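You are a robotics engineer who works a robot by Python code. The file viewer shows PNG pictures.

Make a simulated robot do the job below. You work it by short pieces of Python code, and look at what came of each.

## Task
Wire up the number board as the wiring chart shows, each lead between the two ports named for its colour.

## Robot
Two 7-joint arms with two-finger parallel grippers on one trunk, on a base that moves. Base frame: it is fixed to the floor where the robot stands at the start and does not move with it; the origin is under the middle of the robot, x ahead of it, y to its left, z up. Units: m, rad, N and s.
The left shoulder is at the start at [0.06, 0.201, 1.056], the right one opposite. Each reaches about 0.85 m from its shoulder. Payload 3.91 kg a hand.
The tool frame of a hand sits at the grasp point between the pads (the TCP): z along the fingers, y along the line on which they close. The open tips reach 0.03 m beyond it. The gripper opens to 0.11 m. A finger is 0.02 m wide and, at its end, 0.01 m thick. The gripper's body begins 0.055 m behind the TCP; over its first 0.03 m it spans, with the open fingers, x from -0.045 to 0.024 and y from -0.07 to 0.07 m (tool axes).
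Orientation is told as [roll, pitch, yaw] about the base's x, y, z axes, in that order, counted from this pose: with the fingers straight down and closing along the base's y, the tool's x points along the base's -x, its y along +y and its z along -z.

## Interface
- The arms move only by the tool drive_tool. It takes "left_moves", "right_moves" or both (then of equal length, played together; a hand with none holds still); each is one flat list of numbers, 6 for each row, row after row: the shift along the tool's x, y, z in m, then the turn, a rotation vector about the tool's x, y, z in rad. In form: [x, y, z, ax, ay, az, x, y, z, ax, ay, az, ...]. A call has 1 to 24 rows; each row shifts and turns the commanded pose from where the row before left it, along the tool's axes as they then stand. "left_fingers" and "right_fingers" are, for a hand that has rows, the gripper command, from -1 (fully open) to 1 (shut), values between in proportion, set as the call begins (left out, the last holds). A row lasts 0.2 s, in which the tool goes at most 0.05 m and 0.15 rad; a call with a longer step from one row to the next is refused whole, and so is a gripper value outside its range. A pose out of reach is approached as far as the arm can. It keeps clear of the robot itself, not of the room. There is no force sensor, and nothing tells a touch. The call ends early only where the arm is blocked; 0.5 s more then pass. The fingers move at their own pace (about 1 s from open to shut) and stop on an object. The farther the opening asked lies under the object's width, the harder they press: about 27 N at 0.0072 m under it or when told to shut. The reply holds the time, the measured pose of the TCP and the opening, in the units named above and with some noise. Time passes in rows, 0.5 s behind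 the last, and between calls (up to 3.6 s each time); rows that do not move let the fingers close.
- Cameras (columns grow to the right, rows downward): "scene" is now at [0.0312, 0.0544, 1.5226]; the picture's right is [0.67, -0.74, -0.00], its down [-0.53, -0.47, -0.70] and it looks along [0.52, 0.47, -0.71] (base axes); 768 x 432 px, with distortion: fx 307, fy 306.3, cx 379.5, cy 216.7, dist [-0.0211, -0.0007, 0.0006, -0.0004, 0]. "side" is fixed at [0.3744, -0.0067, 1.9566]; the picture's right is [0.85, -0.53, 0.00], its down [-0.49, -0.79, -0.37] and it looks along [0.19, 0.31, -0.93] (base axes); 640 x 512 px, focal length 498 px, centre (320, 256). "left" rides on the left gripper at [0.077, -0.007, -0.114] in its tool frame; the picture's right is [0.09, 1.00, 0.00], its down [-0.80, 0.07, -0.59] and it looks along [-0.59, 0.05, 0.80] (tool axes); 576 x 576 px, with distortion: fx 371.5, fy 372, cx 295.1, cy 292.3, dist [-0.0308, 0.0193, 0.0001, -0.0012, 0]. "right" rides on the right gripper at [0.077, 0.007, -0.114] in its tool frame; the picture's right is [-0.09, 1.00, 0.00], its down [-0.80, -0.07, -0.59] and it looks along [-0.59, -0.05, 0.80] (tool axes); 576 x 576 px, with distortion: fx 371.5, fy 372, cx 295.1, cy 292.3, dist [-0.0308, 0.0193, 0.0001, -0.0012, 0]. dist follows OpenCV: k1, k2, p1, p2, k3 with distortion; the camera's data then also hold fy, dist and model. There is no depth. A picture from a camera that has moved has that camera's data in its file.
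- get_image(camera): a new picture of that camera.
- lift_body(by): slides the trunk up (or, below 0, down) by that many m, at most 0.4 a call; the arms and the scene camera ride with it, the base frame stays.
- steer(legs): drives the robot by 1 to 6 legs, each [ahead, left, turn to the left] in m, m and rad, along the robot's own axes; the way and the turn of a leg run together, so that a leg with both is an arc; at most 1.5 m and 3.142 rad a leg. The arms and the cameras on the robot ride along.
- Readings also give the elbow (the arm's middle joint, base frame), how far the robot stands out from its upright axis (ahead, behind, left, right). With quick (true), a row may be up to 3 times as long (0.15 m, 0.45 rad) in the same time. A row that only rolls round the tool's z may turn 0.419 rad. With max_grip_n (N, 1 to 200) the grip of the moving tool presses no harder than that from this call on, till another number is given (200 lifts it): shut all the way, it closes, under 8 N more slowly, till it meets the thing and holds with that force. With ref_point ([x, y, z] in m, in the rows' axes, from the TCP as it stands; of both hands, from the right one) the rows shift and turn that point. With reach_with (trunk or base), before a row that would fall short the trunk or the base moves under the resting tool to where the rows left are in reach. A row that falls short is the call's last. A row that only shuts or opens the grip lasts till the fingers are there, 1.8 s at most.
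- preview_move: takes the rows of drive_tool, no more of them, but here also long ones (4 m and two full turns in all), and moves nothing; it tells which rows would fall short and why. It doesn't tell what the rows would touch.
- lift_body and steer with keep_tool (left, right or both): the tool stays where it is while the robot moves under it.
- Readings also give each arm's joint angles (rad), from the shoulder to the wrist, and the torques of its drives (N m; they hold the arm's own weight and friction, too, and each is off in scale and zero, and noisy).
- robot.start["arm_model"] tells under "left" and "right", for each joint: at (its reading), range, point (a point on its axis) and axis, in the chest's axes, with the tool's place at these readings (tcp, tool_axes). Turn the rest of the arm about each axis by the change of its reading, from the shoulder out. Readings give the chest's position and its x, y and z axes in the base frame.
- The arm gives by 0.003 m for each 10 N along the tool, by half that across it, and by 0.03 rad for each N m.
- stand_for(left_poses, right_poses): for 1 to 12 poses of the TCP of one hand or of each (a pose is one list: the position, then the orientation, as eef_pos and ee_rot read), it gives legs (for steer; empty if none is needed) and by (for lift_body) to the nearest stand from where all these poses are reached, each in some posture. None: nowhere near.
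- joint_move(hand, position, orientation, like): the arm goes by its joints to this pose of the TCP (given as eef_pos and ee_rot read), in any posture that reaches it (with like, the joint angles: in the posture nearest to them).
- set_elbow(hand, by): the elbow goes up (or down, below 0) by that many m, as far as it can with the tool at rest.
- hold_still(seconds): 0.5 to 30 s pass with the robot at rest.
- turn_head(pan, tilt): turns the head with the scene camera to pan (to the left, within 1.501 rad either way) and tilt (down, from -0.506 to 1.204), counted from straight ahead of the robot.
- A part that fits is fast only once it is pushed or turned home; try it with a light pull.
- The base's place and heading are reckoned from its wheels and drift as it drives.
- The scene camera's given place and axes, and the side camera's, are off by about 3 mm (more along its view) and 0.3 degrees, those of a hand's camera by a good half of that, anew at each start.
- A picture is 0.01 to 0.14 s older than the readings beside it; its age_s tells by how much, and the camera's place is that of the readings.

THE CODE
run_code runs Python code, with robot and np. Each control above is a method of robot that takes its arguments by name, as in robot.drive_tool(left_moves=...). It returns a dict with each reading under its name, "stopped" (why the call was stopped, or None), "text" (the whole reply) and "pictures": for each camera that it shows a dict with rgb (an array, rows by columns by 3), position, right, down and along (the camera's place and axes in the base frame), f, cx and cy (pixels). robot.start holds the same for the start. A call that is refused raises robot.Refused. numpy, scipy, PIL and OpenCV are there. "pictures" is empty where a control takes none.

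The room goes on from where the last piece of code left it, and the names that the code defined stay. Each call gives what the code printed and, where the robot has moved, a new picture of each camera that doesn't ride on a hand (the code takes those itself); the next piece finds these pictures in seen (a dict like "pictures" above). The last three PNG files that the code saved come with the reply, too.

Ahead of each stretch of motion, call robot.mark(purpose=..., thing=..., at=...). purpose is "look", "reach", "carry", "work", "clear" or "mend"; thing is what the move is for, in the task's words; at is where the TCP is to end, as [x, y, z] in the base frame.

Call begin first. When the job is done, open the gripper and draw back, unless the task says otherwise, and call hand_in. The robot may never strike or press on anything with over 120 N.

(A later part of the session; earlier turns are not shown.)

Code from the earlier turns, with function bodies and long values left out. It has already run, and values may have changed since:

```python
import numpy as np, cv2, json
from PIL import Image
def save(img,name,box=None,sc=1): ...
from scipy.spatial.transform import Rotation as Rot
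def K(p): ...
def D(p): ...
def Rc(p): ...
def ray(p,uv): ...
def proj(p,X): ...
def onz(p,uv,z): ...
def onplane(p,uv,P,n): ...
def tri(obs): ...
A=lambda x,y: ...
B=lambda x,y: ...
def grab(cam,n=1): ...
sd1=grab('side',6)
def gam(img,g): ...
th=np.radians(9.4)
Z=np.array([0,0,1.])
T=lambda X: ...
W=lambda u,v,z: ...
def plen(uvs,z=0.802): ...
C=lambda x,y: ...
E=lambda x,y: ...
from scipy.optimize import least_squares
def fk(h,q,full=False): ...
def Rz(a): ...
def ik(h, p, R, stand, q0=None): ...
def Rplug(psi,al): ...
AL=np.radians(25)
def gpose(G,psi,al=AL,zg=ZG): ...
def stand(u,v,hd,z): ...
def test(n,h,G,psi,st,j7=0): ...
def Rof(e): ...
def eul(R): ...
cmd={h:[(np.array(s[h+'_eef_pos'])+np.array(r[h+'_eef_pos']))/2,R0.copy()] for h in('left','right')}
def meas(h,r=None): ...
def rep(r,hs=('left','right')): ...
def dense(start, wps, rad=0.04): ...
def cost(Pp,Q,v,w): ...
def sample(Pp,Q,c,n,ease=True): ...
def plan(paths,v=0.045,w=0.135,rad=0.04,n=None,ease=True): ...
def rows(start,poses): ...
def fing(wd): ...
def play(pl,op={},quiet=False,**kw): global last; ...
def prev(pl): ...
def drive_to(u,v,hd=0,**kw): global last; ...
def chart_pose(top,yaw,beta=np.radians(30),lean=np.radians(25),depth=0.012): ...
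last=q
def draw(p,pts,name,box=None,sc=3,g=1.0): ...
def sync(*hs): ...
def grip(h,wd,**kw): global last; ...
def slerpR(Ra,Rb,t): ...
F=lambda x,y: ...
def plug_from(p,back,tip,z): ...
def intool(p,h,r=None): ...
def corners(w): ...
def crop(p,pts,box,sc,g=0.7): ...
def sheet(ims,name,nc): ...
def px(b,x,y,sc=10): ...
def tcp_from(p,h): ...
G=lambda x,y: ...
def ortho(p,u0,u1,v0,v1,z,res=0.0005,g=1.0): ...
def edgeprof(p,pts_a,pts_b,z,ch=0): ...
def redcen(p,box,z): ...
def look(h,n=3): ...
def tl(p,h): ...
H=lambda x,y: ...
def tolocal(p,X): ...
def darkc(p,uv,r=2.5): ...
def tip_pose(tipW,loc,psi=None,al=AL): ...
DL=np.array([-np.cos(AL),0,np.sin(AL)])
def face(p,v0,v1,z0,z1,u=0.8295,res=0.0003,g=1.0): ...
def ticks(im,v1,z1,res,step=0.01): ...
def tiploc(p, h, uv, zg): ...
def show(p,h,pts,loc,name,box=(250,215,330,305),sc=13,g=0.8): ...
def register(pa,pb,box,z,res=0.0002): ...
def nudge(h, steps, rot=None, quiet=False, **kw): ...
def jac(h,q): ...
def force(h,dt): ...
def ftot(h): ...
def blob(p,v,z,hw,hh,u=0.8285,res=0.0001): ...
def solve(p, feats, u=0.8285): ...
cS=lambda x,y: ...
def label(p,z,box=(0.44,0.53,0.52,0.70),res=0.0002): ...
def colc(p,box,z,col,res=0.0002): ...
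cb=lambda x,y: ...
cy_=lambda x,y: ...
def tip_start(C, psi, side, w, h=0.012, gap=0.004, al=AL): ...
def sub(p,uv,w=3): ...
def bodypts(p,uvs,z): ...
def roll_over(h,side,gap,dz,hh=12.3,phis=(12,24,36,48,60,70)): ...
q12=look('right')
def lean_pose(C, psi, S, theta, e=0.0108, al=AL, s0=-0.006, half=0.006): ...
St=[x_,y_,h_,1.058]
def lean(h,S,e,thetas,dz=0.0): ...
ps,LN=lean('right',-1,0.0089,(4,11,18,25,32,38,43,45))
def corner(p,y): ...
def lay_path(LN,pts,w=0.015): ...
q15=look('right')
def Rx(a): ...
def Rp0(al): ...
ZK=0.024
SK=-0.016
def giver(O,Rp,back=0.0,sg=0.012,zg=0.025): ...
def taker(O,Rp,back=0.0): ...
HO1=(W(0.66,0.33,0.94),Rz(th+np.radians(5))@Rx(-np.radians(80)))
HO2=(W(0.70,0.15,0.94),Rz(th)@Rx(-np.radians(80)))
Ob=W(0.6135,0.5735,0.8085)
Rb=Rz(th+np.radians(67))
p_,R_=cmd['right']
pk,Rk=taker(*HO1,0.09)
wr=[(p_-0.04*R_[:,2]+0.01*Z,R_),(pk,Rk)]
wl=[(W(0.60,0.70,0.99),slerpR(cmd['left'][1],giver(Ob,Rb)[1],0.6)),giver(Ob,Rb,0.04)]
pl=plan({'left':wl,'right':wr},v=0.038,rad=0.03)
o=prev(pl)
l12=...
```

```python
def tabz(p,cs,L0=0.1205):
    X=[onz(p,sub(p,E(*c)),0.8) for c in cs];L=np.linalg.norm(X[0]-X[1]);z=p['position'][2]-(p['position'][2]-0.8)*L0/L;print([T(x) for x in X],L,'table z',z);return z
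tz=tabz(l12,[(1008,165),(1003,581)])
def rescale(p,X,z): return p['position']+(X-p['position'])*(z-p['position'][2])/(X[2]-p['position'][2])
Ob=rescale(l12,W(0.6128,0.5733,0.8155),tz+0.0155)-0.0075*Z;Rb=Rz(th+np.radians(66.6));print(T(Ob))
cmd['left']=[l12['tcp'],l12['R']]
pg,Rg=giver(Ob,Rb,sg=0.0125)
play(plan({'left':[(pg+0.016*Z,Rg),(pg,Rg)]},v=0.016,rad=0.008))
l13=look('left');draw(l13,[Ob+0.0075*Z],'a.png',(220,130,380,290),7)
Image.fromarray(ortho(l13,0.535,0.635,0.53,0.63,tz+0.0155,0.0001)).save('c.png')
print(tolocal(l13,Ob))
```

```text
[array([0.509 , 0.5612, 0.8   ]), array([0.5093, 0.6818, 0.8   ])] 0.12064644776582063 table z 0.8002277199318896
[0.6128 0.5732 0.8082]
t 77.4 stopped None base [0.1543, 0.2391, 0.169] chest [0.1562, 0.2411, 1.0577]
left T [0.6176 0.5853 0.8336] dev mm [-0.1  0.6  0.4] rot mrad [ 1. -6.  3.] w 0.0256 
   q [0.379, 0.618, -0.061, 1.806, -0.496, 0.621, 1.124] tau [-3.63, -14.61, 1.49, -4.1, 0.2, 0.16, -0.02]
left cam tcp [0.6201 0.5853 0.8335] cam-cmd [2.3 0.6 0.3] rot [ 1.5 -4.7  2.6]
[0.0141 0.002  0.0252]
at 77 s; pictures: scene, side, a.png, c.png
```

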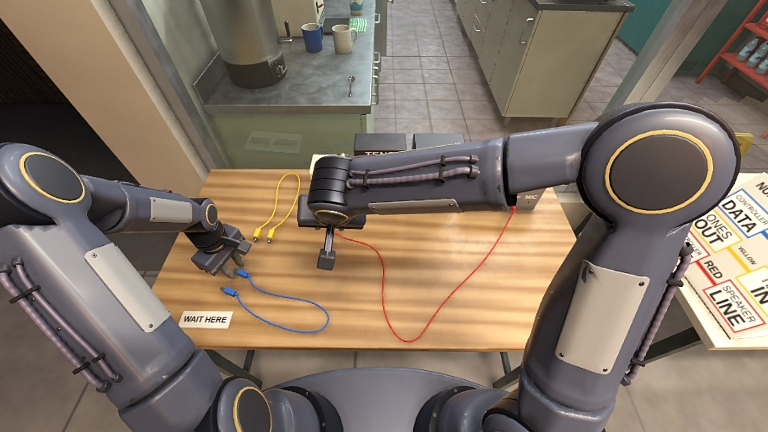

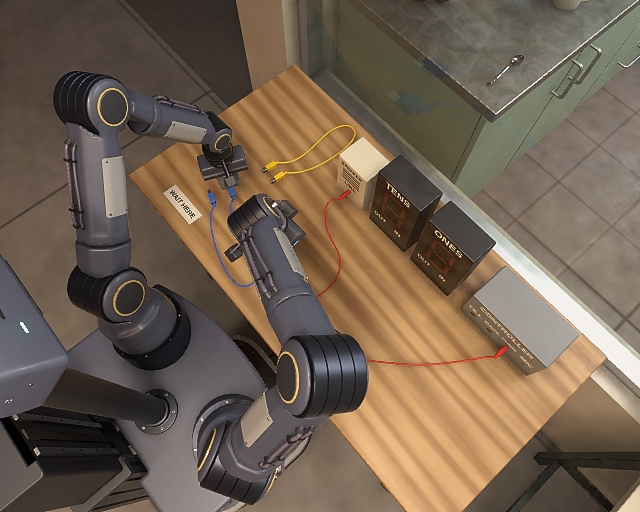

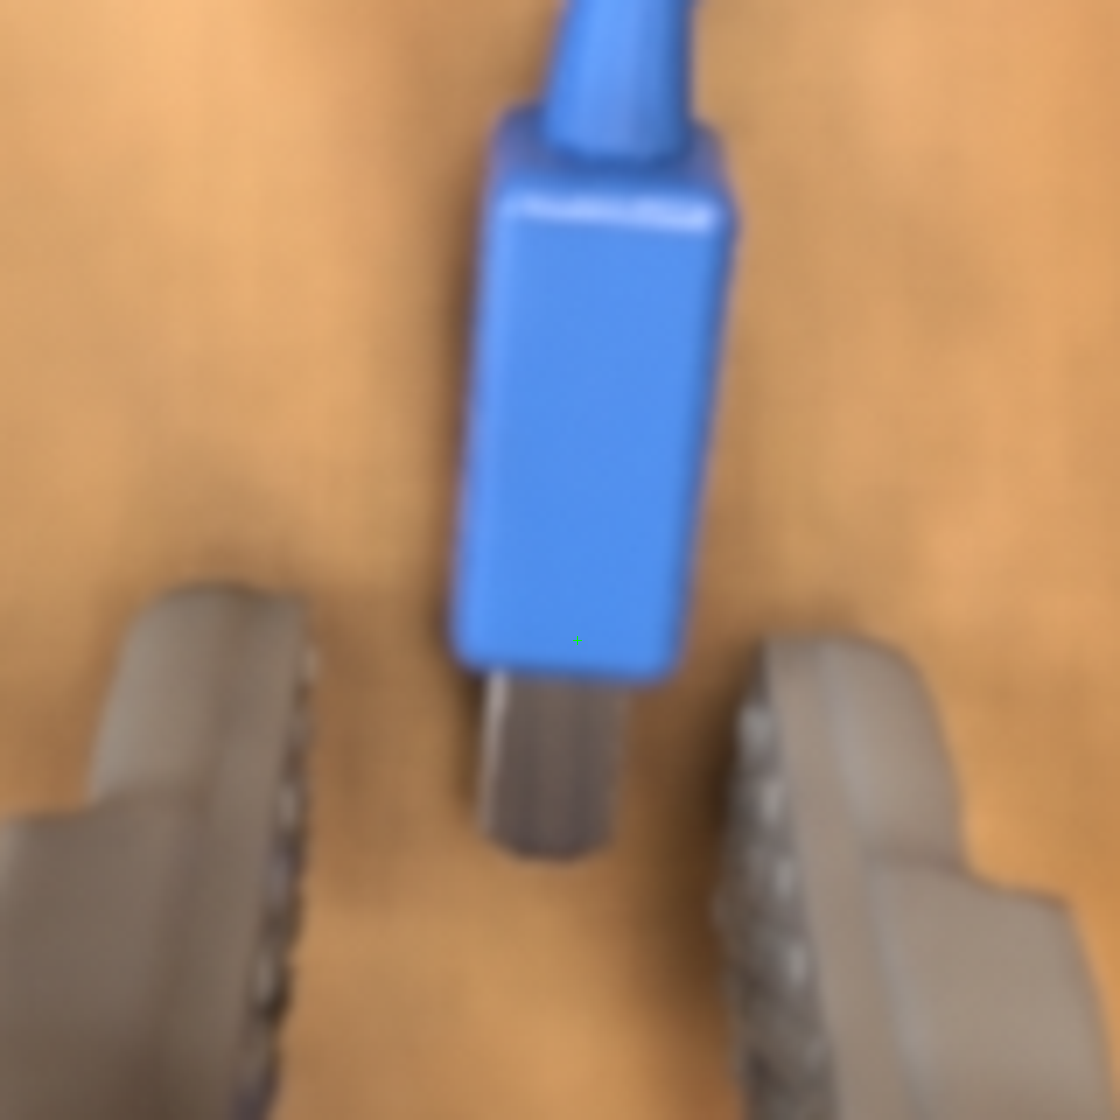

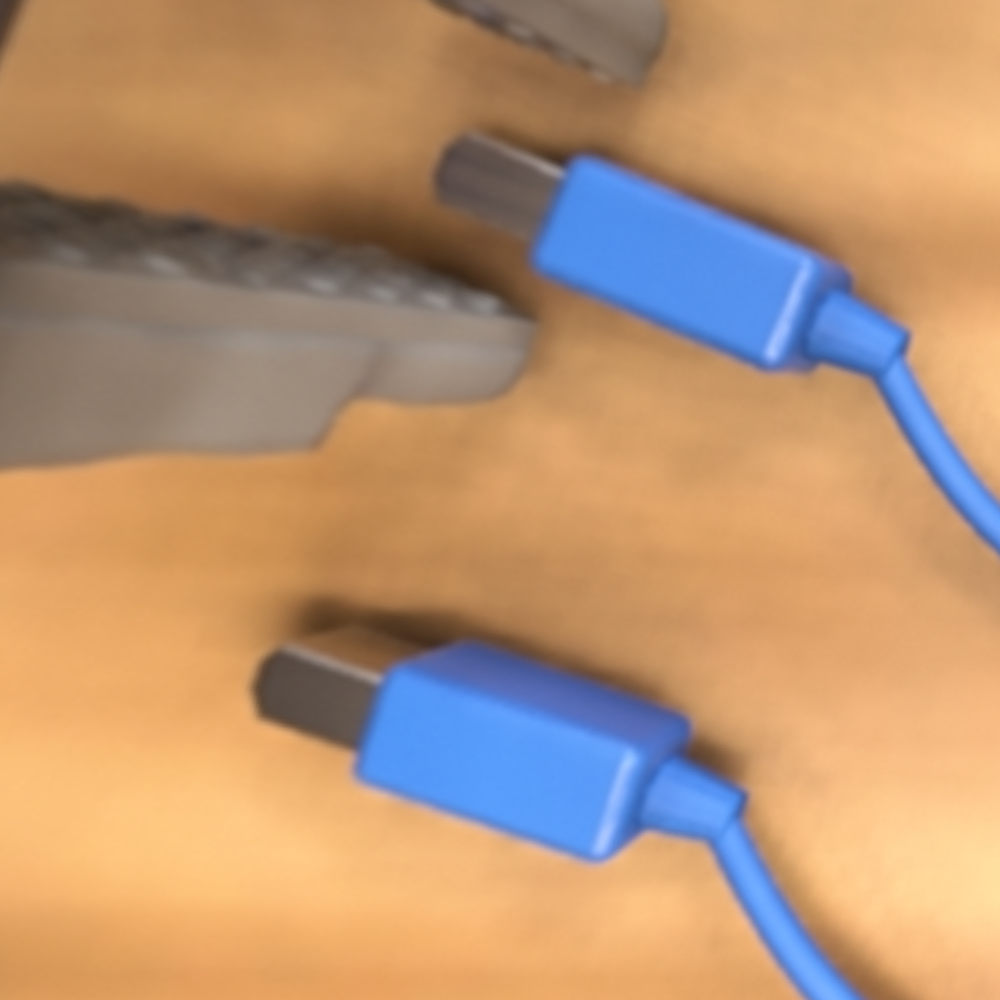

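```python
nudge('left',[(-1.2,0.5,0),(0,0,0),(0,0,0),(0,0,0)],op={'left':0.0})
l14=look('left');draw(l14,[],'b.png',(220,130,380,290),5)
if 0.006<last['left_grip_width']<0.0095:
    p_,R_=cmd['left'];pgv,Rgv=giver(*HO1,sg=0.0123)
    wl=[(p_+0.05*Z,slerpR(R_,Rgv,0.08)),(W(0.65,0.50,0.95),slerpR(R_,Rgv,0.65)),(pgv,Rgv)]
    pl=plan({'left':wl},v=0.035,rad=0.04);o=prev(pl)
    if 'every row' in o['text']:
        robot.mark(purpose="carry",thing="blue lead, first plug, to the right hand",at=[float(x) for x in pgv])
        play(pl);l15=look('left');q16=look('right')
        draw(q16,[HO1[0]],'a.png',None,2);draw(l15,[],'c.png',None,1.5)
```

```text
t 78.3 stopped None base [0.1543, 0.2391, 0.169] chest [0.1562, 0.2411, 1.0577]
left T [0.6178 0.5866 0.8332] dev mm [ 1.3  1.4 -0. ] rot mrad [-0. -3.  3.] w 0.007 
   q [0.382, 0.618, -0.061, 1.805, -0.494, 0.623, 1.119] tau [-3.93, -14.08, 1.47, -4.15, 0.12, 0.14, 0.02]
dtau [-0.3   0.53 -0.02 -0.05 -0.08 -0.02  0.04] F~ [ 0.3  0.  -1. ]
left cam tcp [0.62   0.5865 0.8336] cam-cmd [3.5 1.3 0.4] rot [ 1.3 -3.   4.4]
15 rows: every row is in reach
t 81.9 stopped None base [0.1543, 0.2391, 0.169] chest [0.1574, 0.241, 1.0562]
left T [0.6716 0.3567 0.9461] dev mm [1.5 1.1 1.8] rot mrad [-4.  1.  1.] w 0.007 
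   q [0.967, 1.058, 0.885, 1.686, 0.342, 0.939, -0.494] tau [-3.76, -15.43, 6.45, -1.23, 1.03, 0.6, 0.04]
left cam tcp [0.6729 0.3551 0.946 ] cam-cmd [ 2.8 -0.5  1.7] rot [-1.4  0.  -0.8]
right cam tcp [0.6007 0.3056 1.0381] cam-cmd [ 3.1 -1.  -3.7] rot [ 3.8  4.1 -1.9]
at 82 s; pictures: scene, side, b.png, a.png, c.png
```

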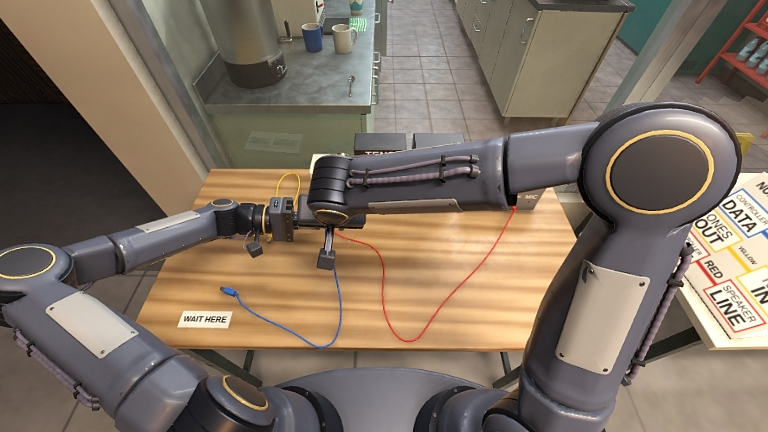

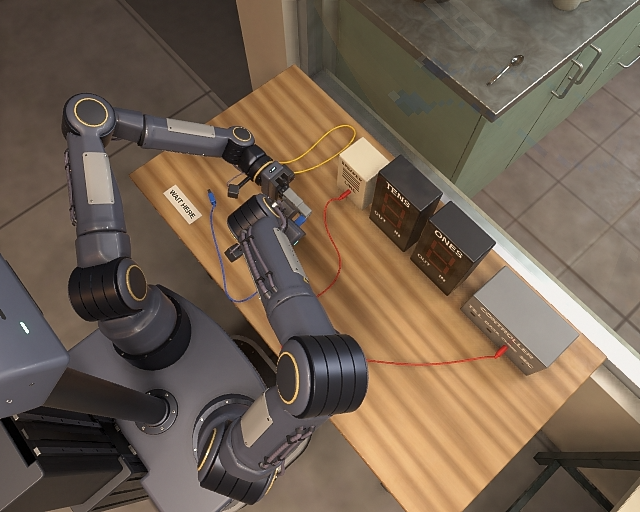

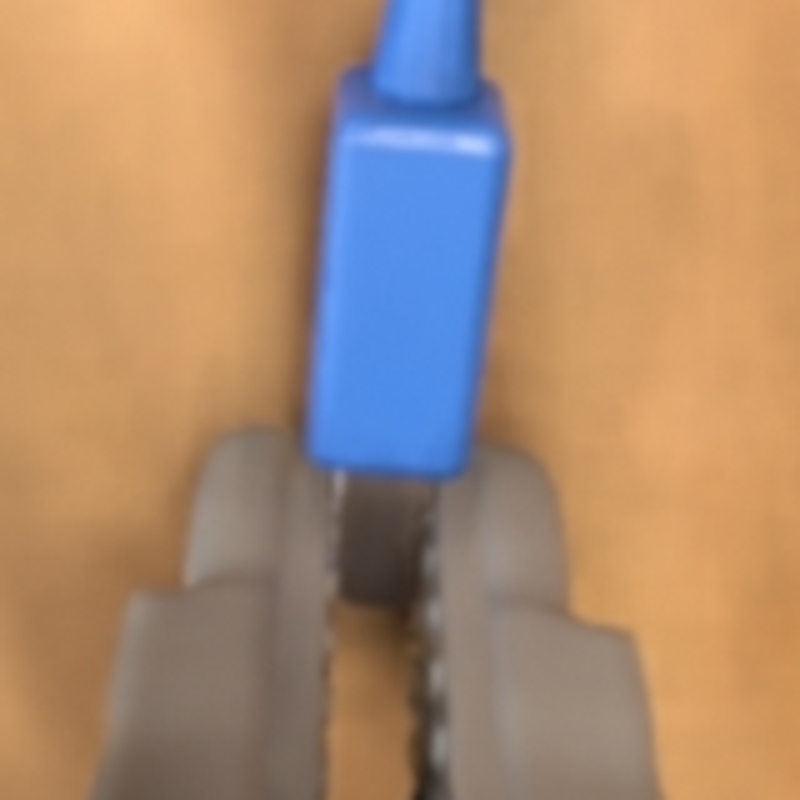

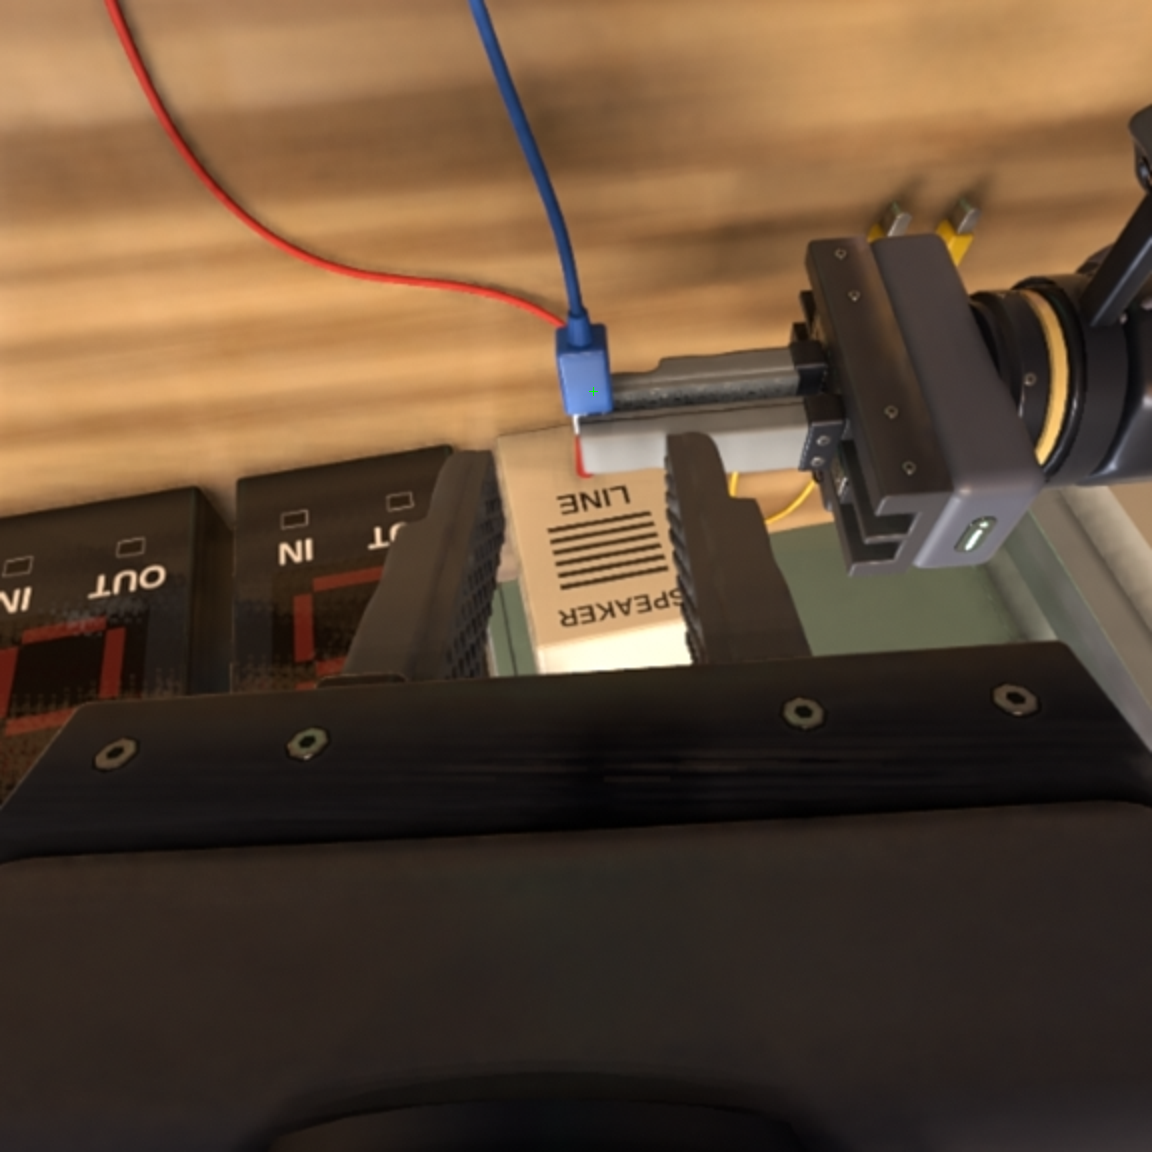

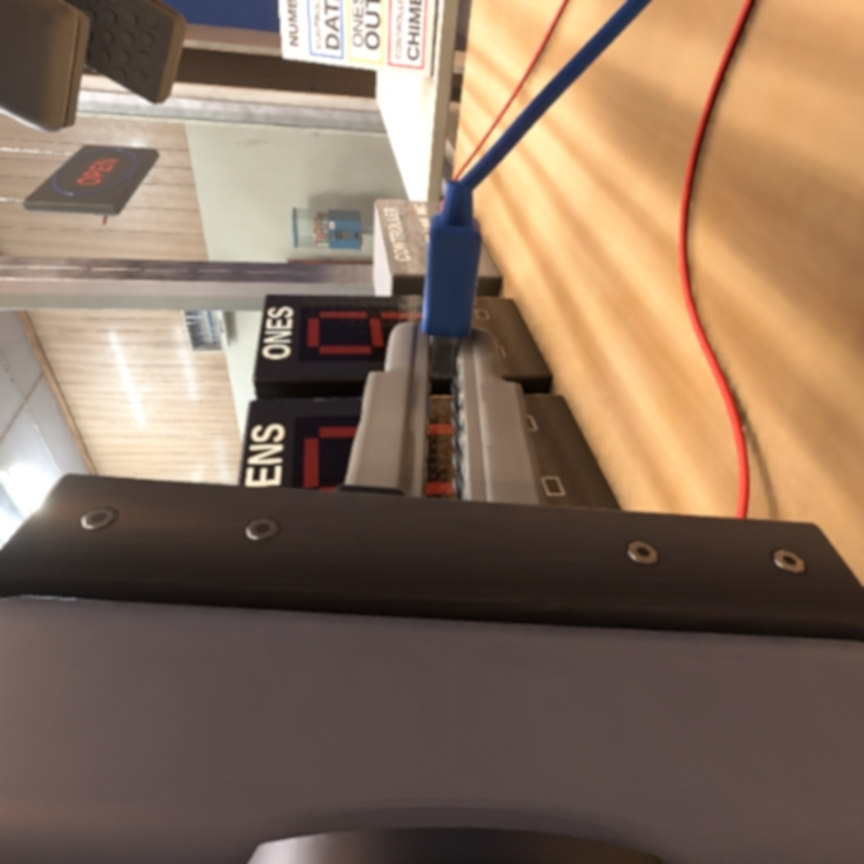

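```python
OG=np.array([0.0123,0,0.0252])
def plug_by_giver(l,OG=None):
    OG=globals()['OG'] if OG is None else OG
    return l['tcp']+l['R']@OG,l['R']@Rp0(0.0).T
def kcorners(q,w): return [q['tcp']+q['R']@np.array([sx*0.0097,-(w/2+0.0009),0.03]) for sx in(1,-1)]
def relsolve(l,q,w,uvq,uvl,wt=0.15):
    O,Rp=plug_by_giver(l);fe=[O+Rp@np.array([-0.0004,-0.0056,0])];kc=kcorners(q,w)
    def f(x):
        r=list((proj(q,np.array(fe)-x*1e-3)-uvq).ravel())+list(x*wt)
        if uvl is not None: r+=list((proj(l,np.array(kc)+x*1e-3)-uvl).ravel()*0.7)
        return r
    o=least_squares(f,np.zeros(3));print('right frame offset mm',T(o.x),'res',np.round(o.fun,1));return o.x*1e-3
dl=relsolve(l15,q16,0.0357,[E(589,413)],[(187/1.5-.5,22/1.5-.5),(163/1.5-.5,103/1.5-.5)])
O,Rp=plug_by_giver(l15)
cmd['right']=[q16['tcp']+dl,q16['R']]
robot.mark(purpose="reach",thing="blue lead, first plug, across its broad side",at=[float(x) for x in taker(O,Rp)[0]])
pl=plan({'right':[taker(O,Rp,0.025)]},v=0.025);o=prev(pl)
play(pl)
def both(w):
    l=look('left');q=look('right');O,Rp=plug_by_giver(l)
    sheet([crop(l,kcorners(q,w),(200,100,360,260),5.5),crop(q,[O+Rp@np.array([-0.0004,-0.0056,0])],(220,150,380,310),5.5)],'a.png',2);return l,q
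l16,q17=both(0.0357)
```

```text
right frame offset mm [-1.5037  0.6728 -0.1554] res [ 1.2  2.3 -0.2  0.1 -0.  -1.7 -0.   0.3  1.5]
4 rows: every row is in reach
t 83.3 stopped None base [0.1543, 0.2391, 0.169] chest [0.1556, 0.2407, 1.0584]
right T [0.6276 0.3208 0.9878] dev mm [0.7 2.3 2.3] rot mrad [-2. -5. -0.] w 0.0357 
   q [-0.473, 0.749, 0.431, 1.773, -1.105, 0.777, 1.518] tau [-4.51, -13.43, 3.19, -5.4, -0.32, -0.31, 0.06]
left cam tcp [0.6729 0.3553 0.9458] cam-cmd [ 2.7 -0.3  1.4] rot [-0.9  0.5 -0.6]
right cam tcp [0.6295 0.3192 0.9838] cam-cmd [ 2.6  0.7 -1.6] rot [-2.7 -1.6 -2.4]
at 83 s; pictures: scene, side, a.png
```

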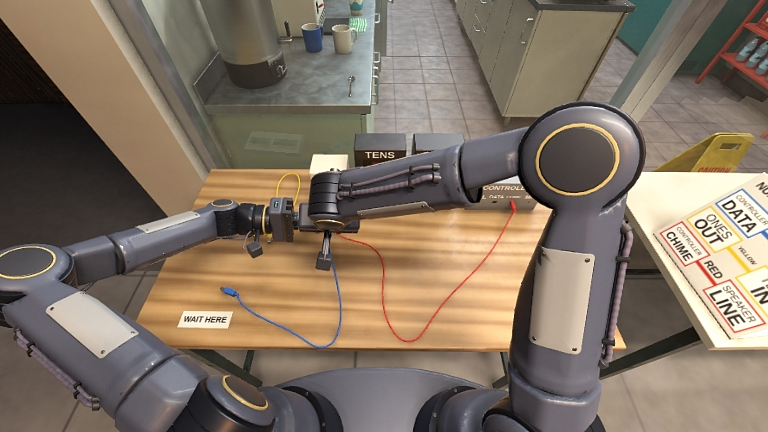

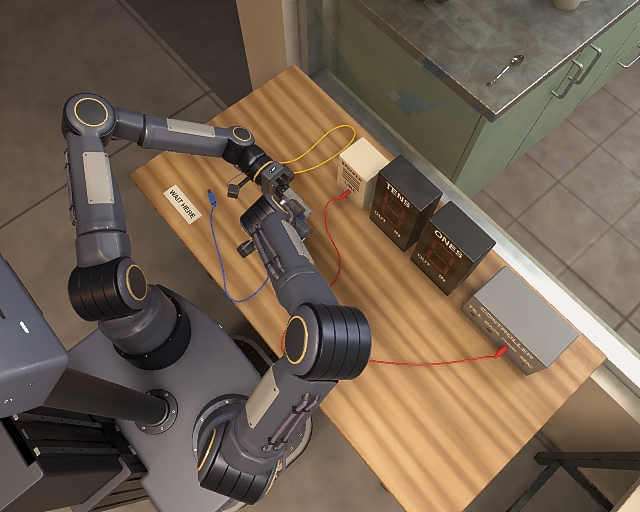

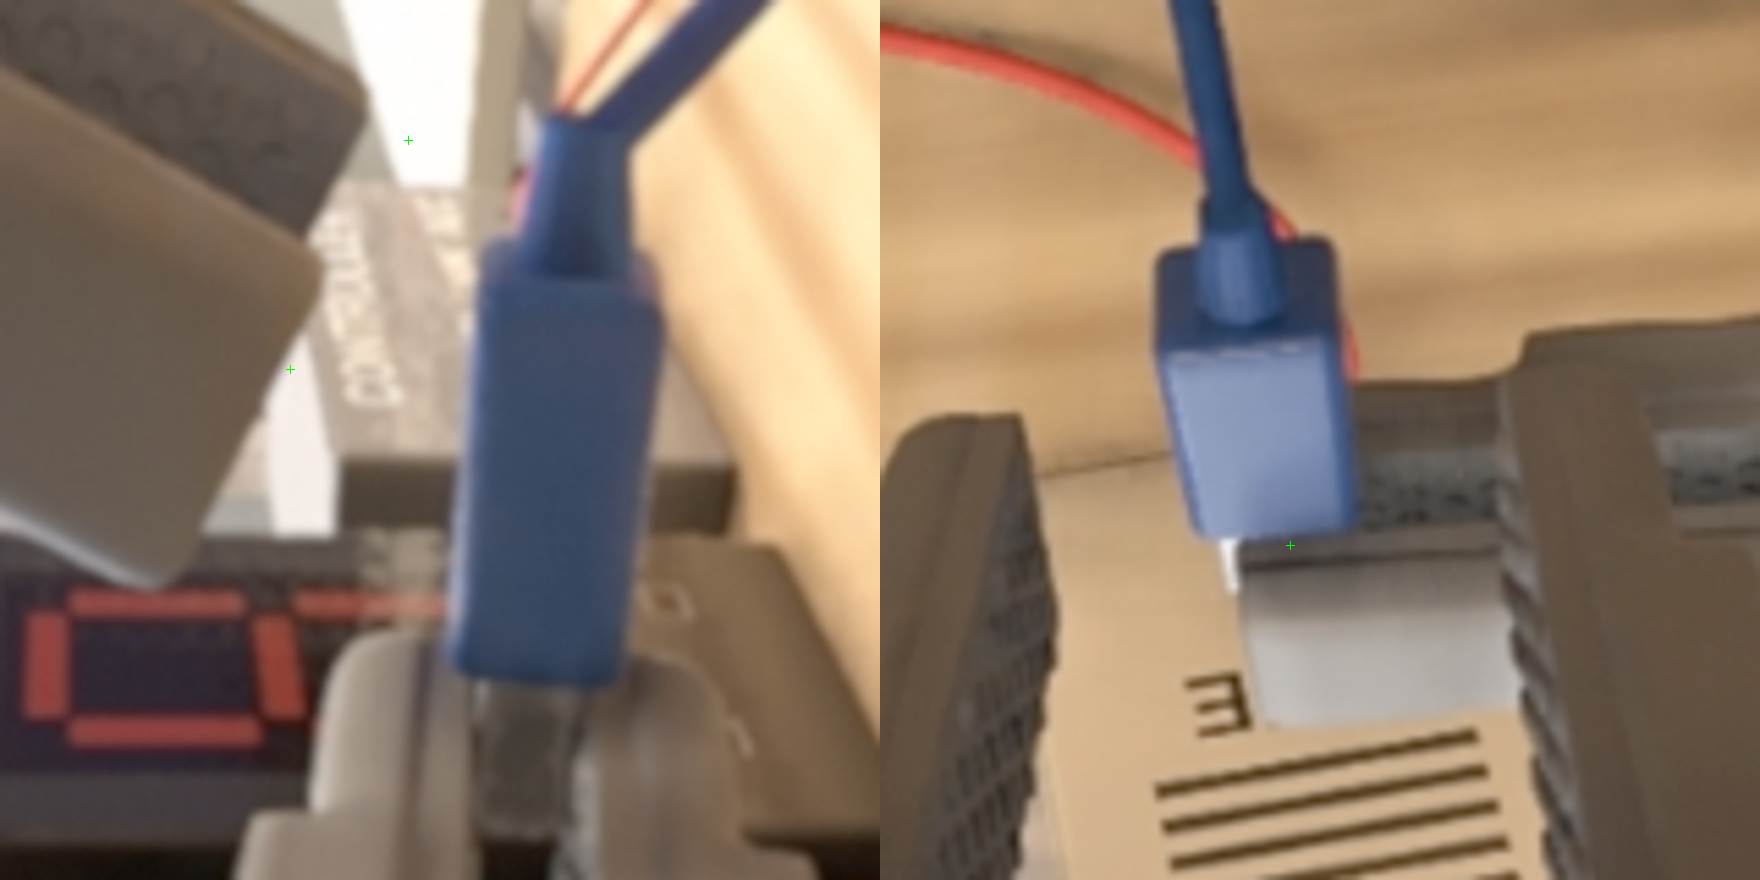

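```python
def relsolve(l,q,w,uvq,uvl,wt=0.1):
    O,Rp=plug_by_giver(l);fe=[O+Rp@np.array([-0.0004,-0.0056,0])];kc=kcorners(q,w)[:len(uvl)]
    def f(x):
        return list((proj(q,np.array(fe)-x*1e-3)-uvq).ravel())+list(x*wt)+list((proj(l,np.array(kc)+x*1e-3)-uvl).ravel()*0.7)
    o=least_squares(f,np.zeros(3));print('right frame offset mm',T(o.x),'res',np.round(o.fun,1));return o.x*1e-3
dl=relsolve(l16,q17,0.0357,[px((220,150),397,535,5.5)],[px((200,100),372,98,5.5)])
O,Rp=plug_by_giver(l16)
cmd['right']=[q17['tcp']+dl,q17['R']]
play(plan({'right':[taker(O,Rp,0.012),taker(O,Rp)]},v=0.012,rad=0.005))
l17,q18=both(0.0357)
```

```text
right frame offset mm [-2.8213  0.558   3.1637] res [ 0.1  0.5 -0.3  0.   0.3 -0.5  0.3]
t 84.5 stopped None base [0.1543, 0.2391, 0.169] chest [0.1557, 0.2407, 1.0584]
right T [0.6369 0.3244 0.9642] dev mm [-0.1  0.9  1.4] rot mrad [-4. -3.  1.] w 0.0357 
   q [-0.48, 0.805, 0.391, 1.759, -1.154, 0.733, 1.548] tau [-4.58, -13.43, 3.12, -4.89, -0.38, -0.37, 0.11]
left cam tcp [0.673  0.3554 0.9458] cam-cmd [ 2.9 -0.2  1.5] rot [-0.9  0.7 -0.3]
right cam tcp [0.6399 0.3236 0.9629] cam-cmd [2.9 0.1 0. ] rot [-4.7 -3.4 -2. ]
at 84 s; pictures: scene, side, a.png
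```

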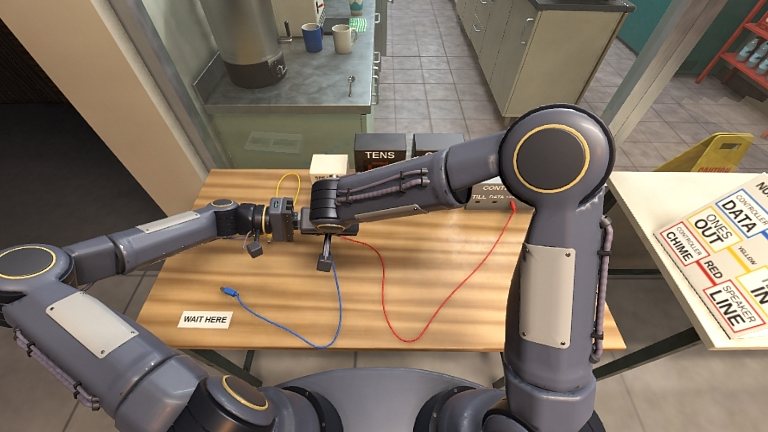

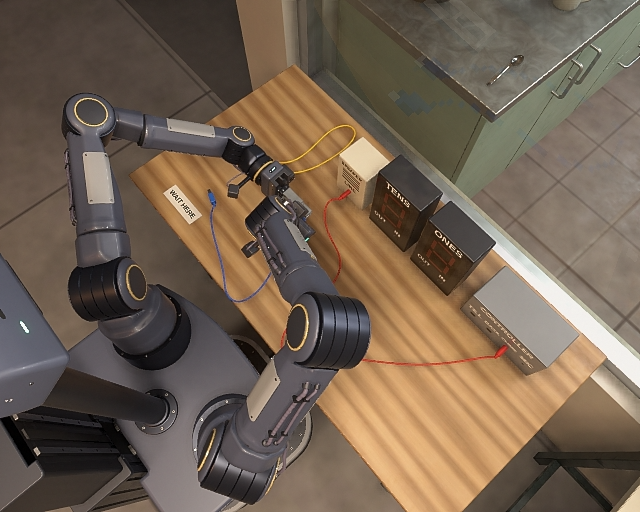

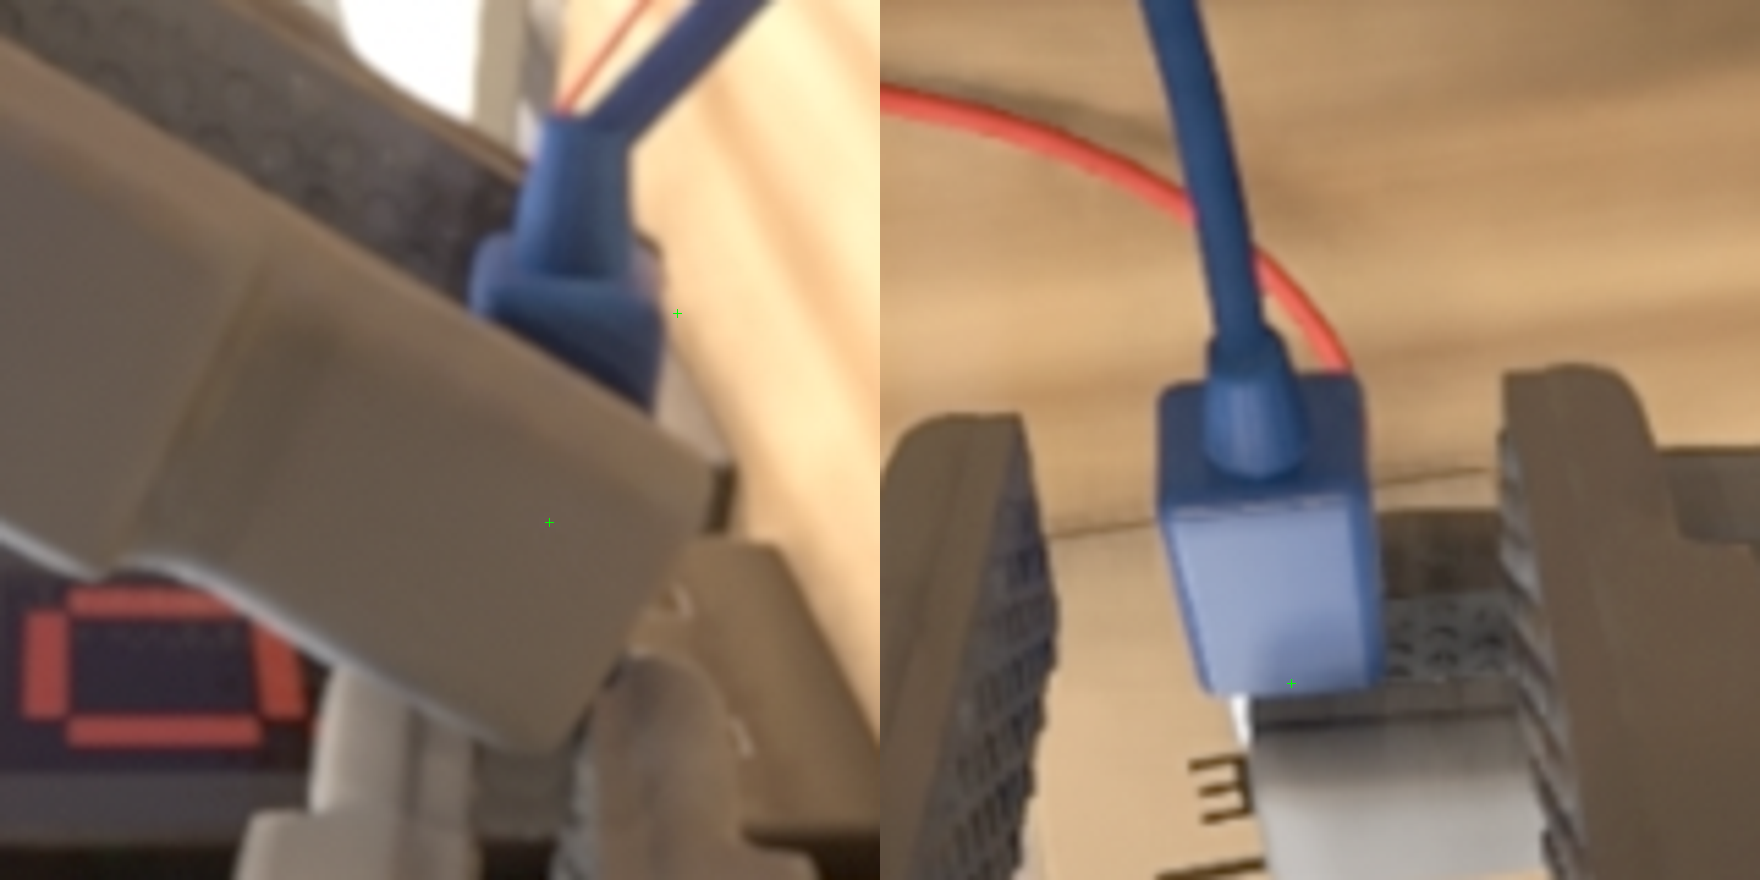

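```python
# calibrate the near finger's outer corner from the solved pair, in the right tool frame
def nearcorner(l,q,dl,uv,w):
    t=q['tcp']+dl;return q['R'].T@(onplane(l,uv,t+q['R'][:,1]*(w/2+0.007),q['R'][:,1])-t)
NC=nearcorner(l16,q17,dl,px((200,100),322,265,5.5),0.0357);print(NC)
def relsolve2(l,q,uvq,uvl,nc,wt=0.1):
    O,Rp=plug_by_giver(l);fe=O+Rp@np.array([-0.0004,-0.0056,0]);kc=q['tcp']+q['R']@nc
    f=lambda x:list((proj(q,fe-x*1e-3)[0]-uvq))+list(x*wt)+list((proj(l,kc+x*1e-3)[0]-uvl)*0.7)
    o=least_squares(f,np.zeros(3));dl=o.x*1e-3;Ok=q['R'].T@(O-q['tcp']-dl);Rk=q['R'].T@Rp
    n=np.array([np.sin(AL),0,np.cos(AL)])
    print('offset',T(o.x),'res',np.round(o.fun,1),'O in K',Ok,'zg',Ok@n/np.cos(AL),'s',(Ok-[0,0,Ok@n/np.cos(AL)])@DL,'axis err mrad',(Rk[:,0]-DL)*1000);return dl,Ok,Rk
dl2,Ok,Rk=relsolve2(l17,q18,px((220,150),412,688,5.5),px((200,100),718,468,5.5),NC)
```

```text
[0.0102 0.0249 0.0299]
offset [-3.3941 -0.3579  1.3394] res [ 0.1  0.6 -0.3 -0.1  0.1 -0.5  0.3] O in K [-0.0145  0.0002  0.0323] zg 0.025531544123919992 s 0.015977536180030793 axis err mrad [1.4823 1.8039 3.1605]
at 84 s; pictures: none, as the robot has not moved
```

```python
robot.mark(purpose="work",thing="blue lead, first plug: hand-over",at=[float(x) for x in cmd['right'][0]])
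grip('right',0.0)
if 0.014<last['right_grip_width']<0.0175:
    grip('left',0.026)
    sdn=grab('side',2)
    sheet([Image.fromarray(ortho(p,0.52,0.60,0.54,0.62,0.8155,0.0002)) for p in(sdn,sd1,l12)],'c.png',3)
    q19=look('right');draw(q19,[],'b.png',(220,150,380,310),6)
```

```text
t 85.2 stopped None base [0.1543, 0.2391, 0.169] chest [0.1556, 0.2407, 1.0584]
right T [0.6371 0.3238 0.963 ] dev mm [0.1 0.3 0.2] rot mrad [-5. -3.  7.] w 0.0151 
   q [-0.475, 0.801, 0.396, 1.759, -1.15, 0.731, 1.534] tau [-4.29, -13.37, 3.04, -4.81, -0.3, -0.09, 0.08]
t 86.1 stopped None base [0.1543, 0.2391, 0.169] chest [0.1556, 0.2407, 1.0584]
left T [0.672  0.3572 0.9458] dev mm [1.9 1.6 1.5] rot mrad [-2. -7.  1.] w 0.0259 
   q [0.97, 1.061, 0.887, 1.686, 0.34, 0.937, -0.501] tau [-3.99, -14.56, 6.37, -1.51, 0.96, 0.68, 0.02]
right cam tcp [0.6404 0.3227 0.9643] cam-cmd [ 3.4 -0.8  1.4] rot [-5.5 -2.7  7.4]
at 86 s; pictures: scene, side, c.png, b.png
```

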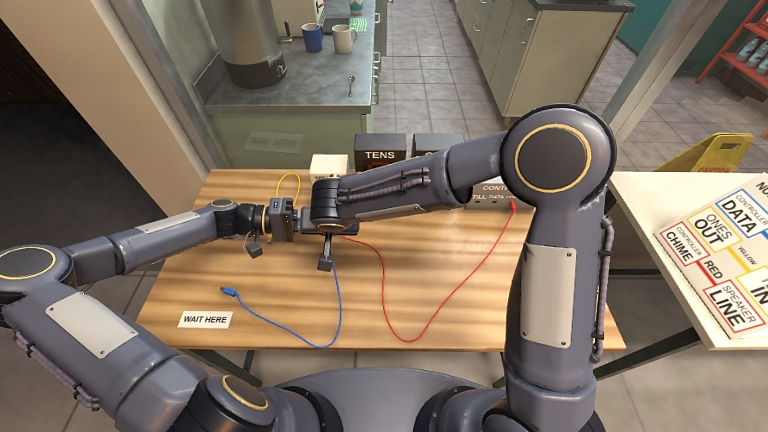

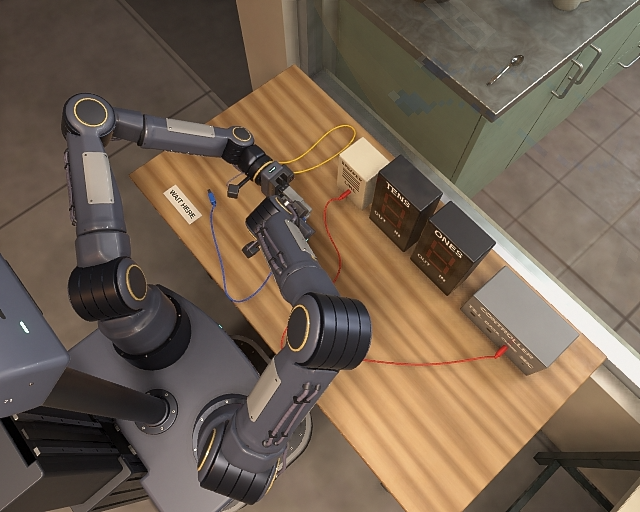

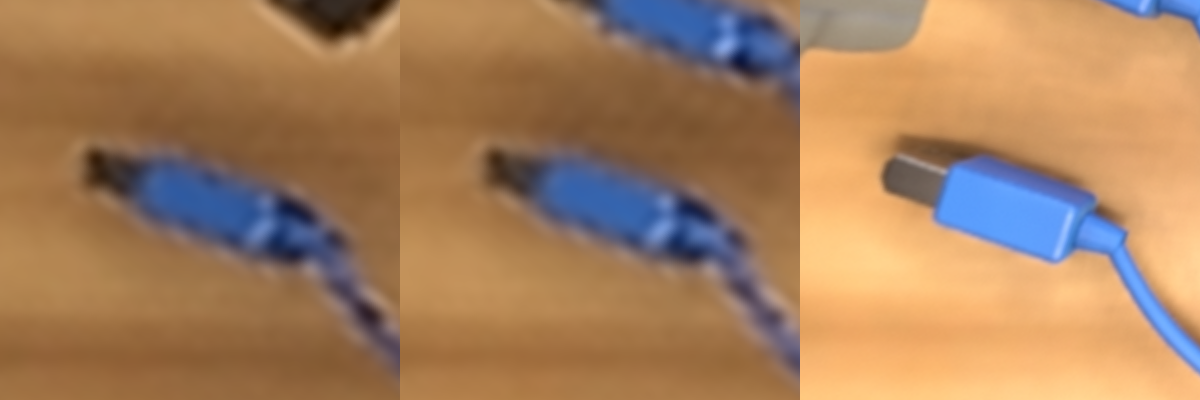

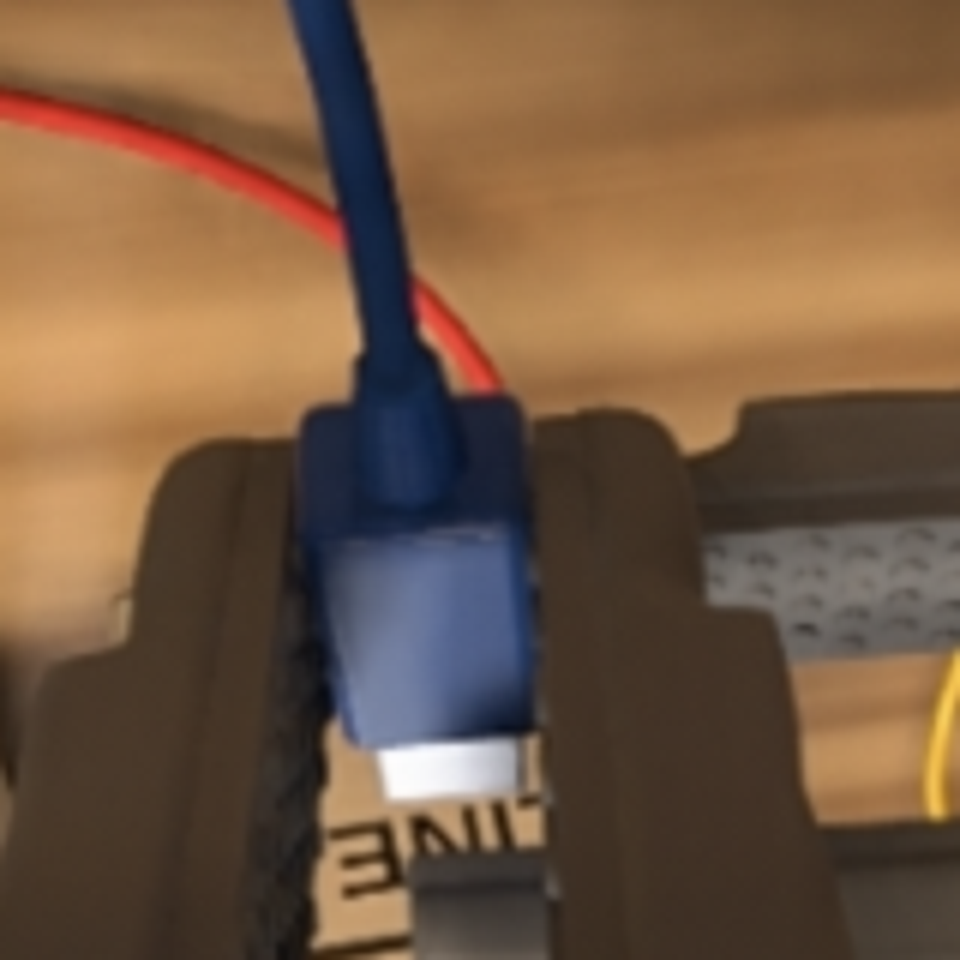

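```python
Ob=W(0.5612,0.5916,0.8082);Rb=Rz(th+np.radians(71.2))
cmd['left']=[l17['tcp'],l17['R']]
p_,R_=cmd['left'];pg,Rg=giver(Ob,Rb,0.035,sg=0.0125)
wl=[(p_-0.05*R_[:,2],R_),(W(0.60,0.55,0.945),slerpR(R_,Rg,0.7)),(pg,Rg)]
pl=plan({'left':wl},v=0.04,rad=0.035);o=prev(pl)
if 'every row' in o['text']:
    robot.mark(purpose="reach",thing="blue lead, second plug, by its nose",at=[float(x) for x in giver(Ob,Rb)[0]])
    play(pl)
    l18=look('left');draw(l18,[Ob+0.0075*Z],'a.png',None,2)
    Image.fromarray(ortho(l18,0.52,0.60,0.54,0.62,0.8155,0.0001)).save('c.png')
    q20=look('right');draw(q20,[],'b.png',(255,200,335,300),11)
```

```text
16 rows: every row is in reach
t 89.8 stopped None base [0.1543, 0.2391, 0.169] chest [0.1555, 0.2407, 1.0585]
left T [0.5635 0.6038 0.8691] dev mm [-1.7  0.3  0.9] rot mrad [ 3. -7. -3.] w 0.0259 
   q [0.552, 0.428, 0.056, 1.96, -0.56, 0.649, 1.164] tau [-2.8, -12.94, 1.81, -4.27, 0.23, 0.21, -0.03]
left cam tcp [0.5643 0.6044 0.8678] cam-cmd [-0.9  0.9 -0.4] rot [ 2.1 -4.8 -5.3]
right cam tcp [0.6403 0.3229 0.9644] cam-cmd [ 3.2 -0.7  1.6] rot [-5.4 -3.2  7.9]
at 90 s; pictures: scene, side, a.png, c.png, b.png
```

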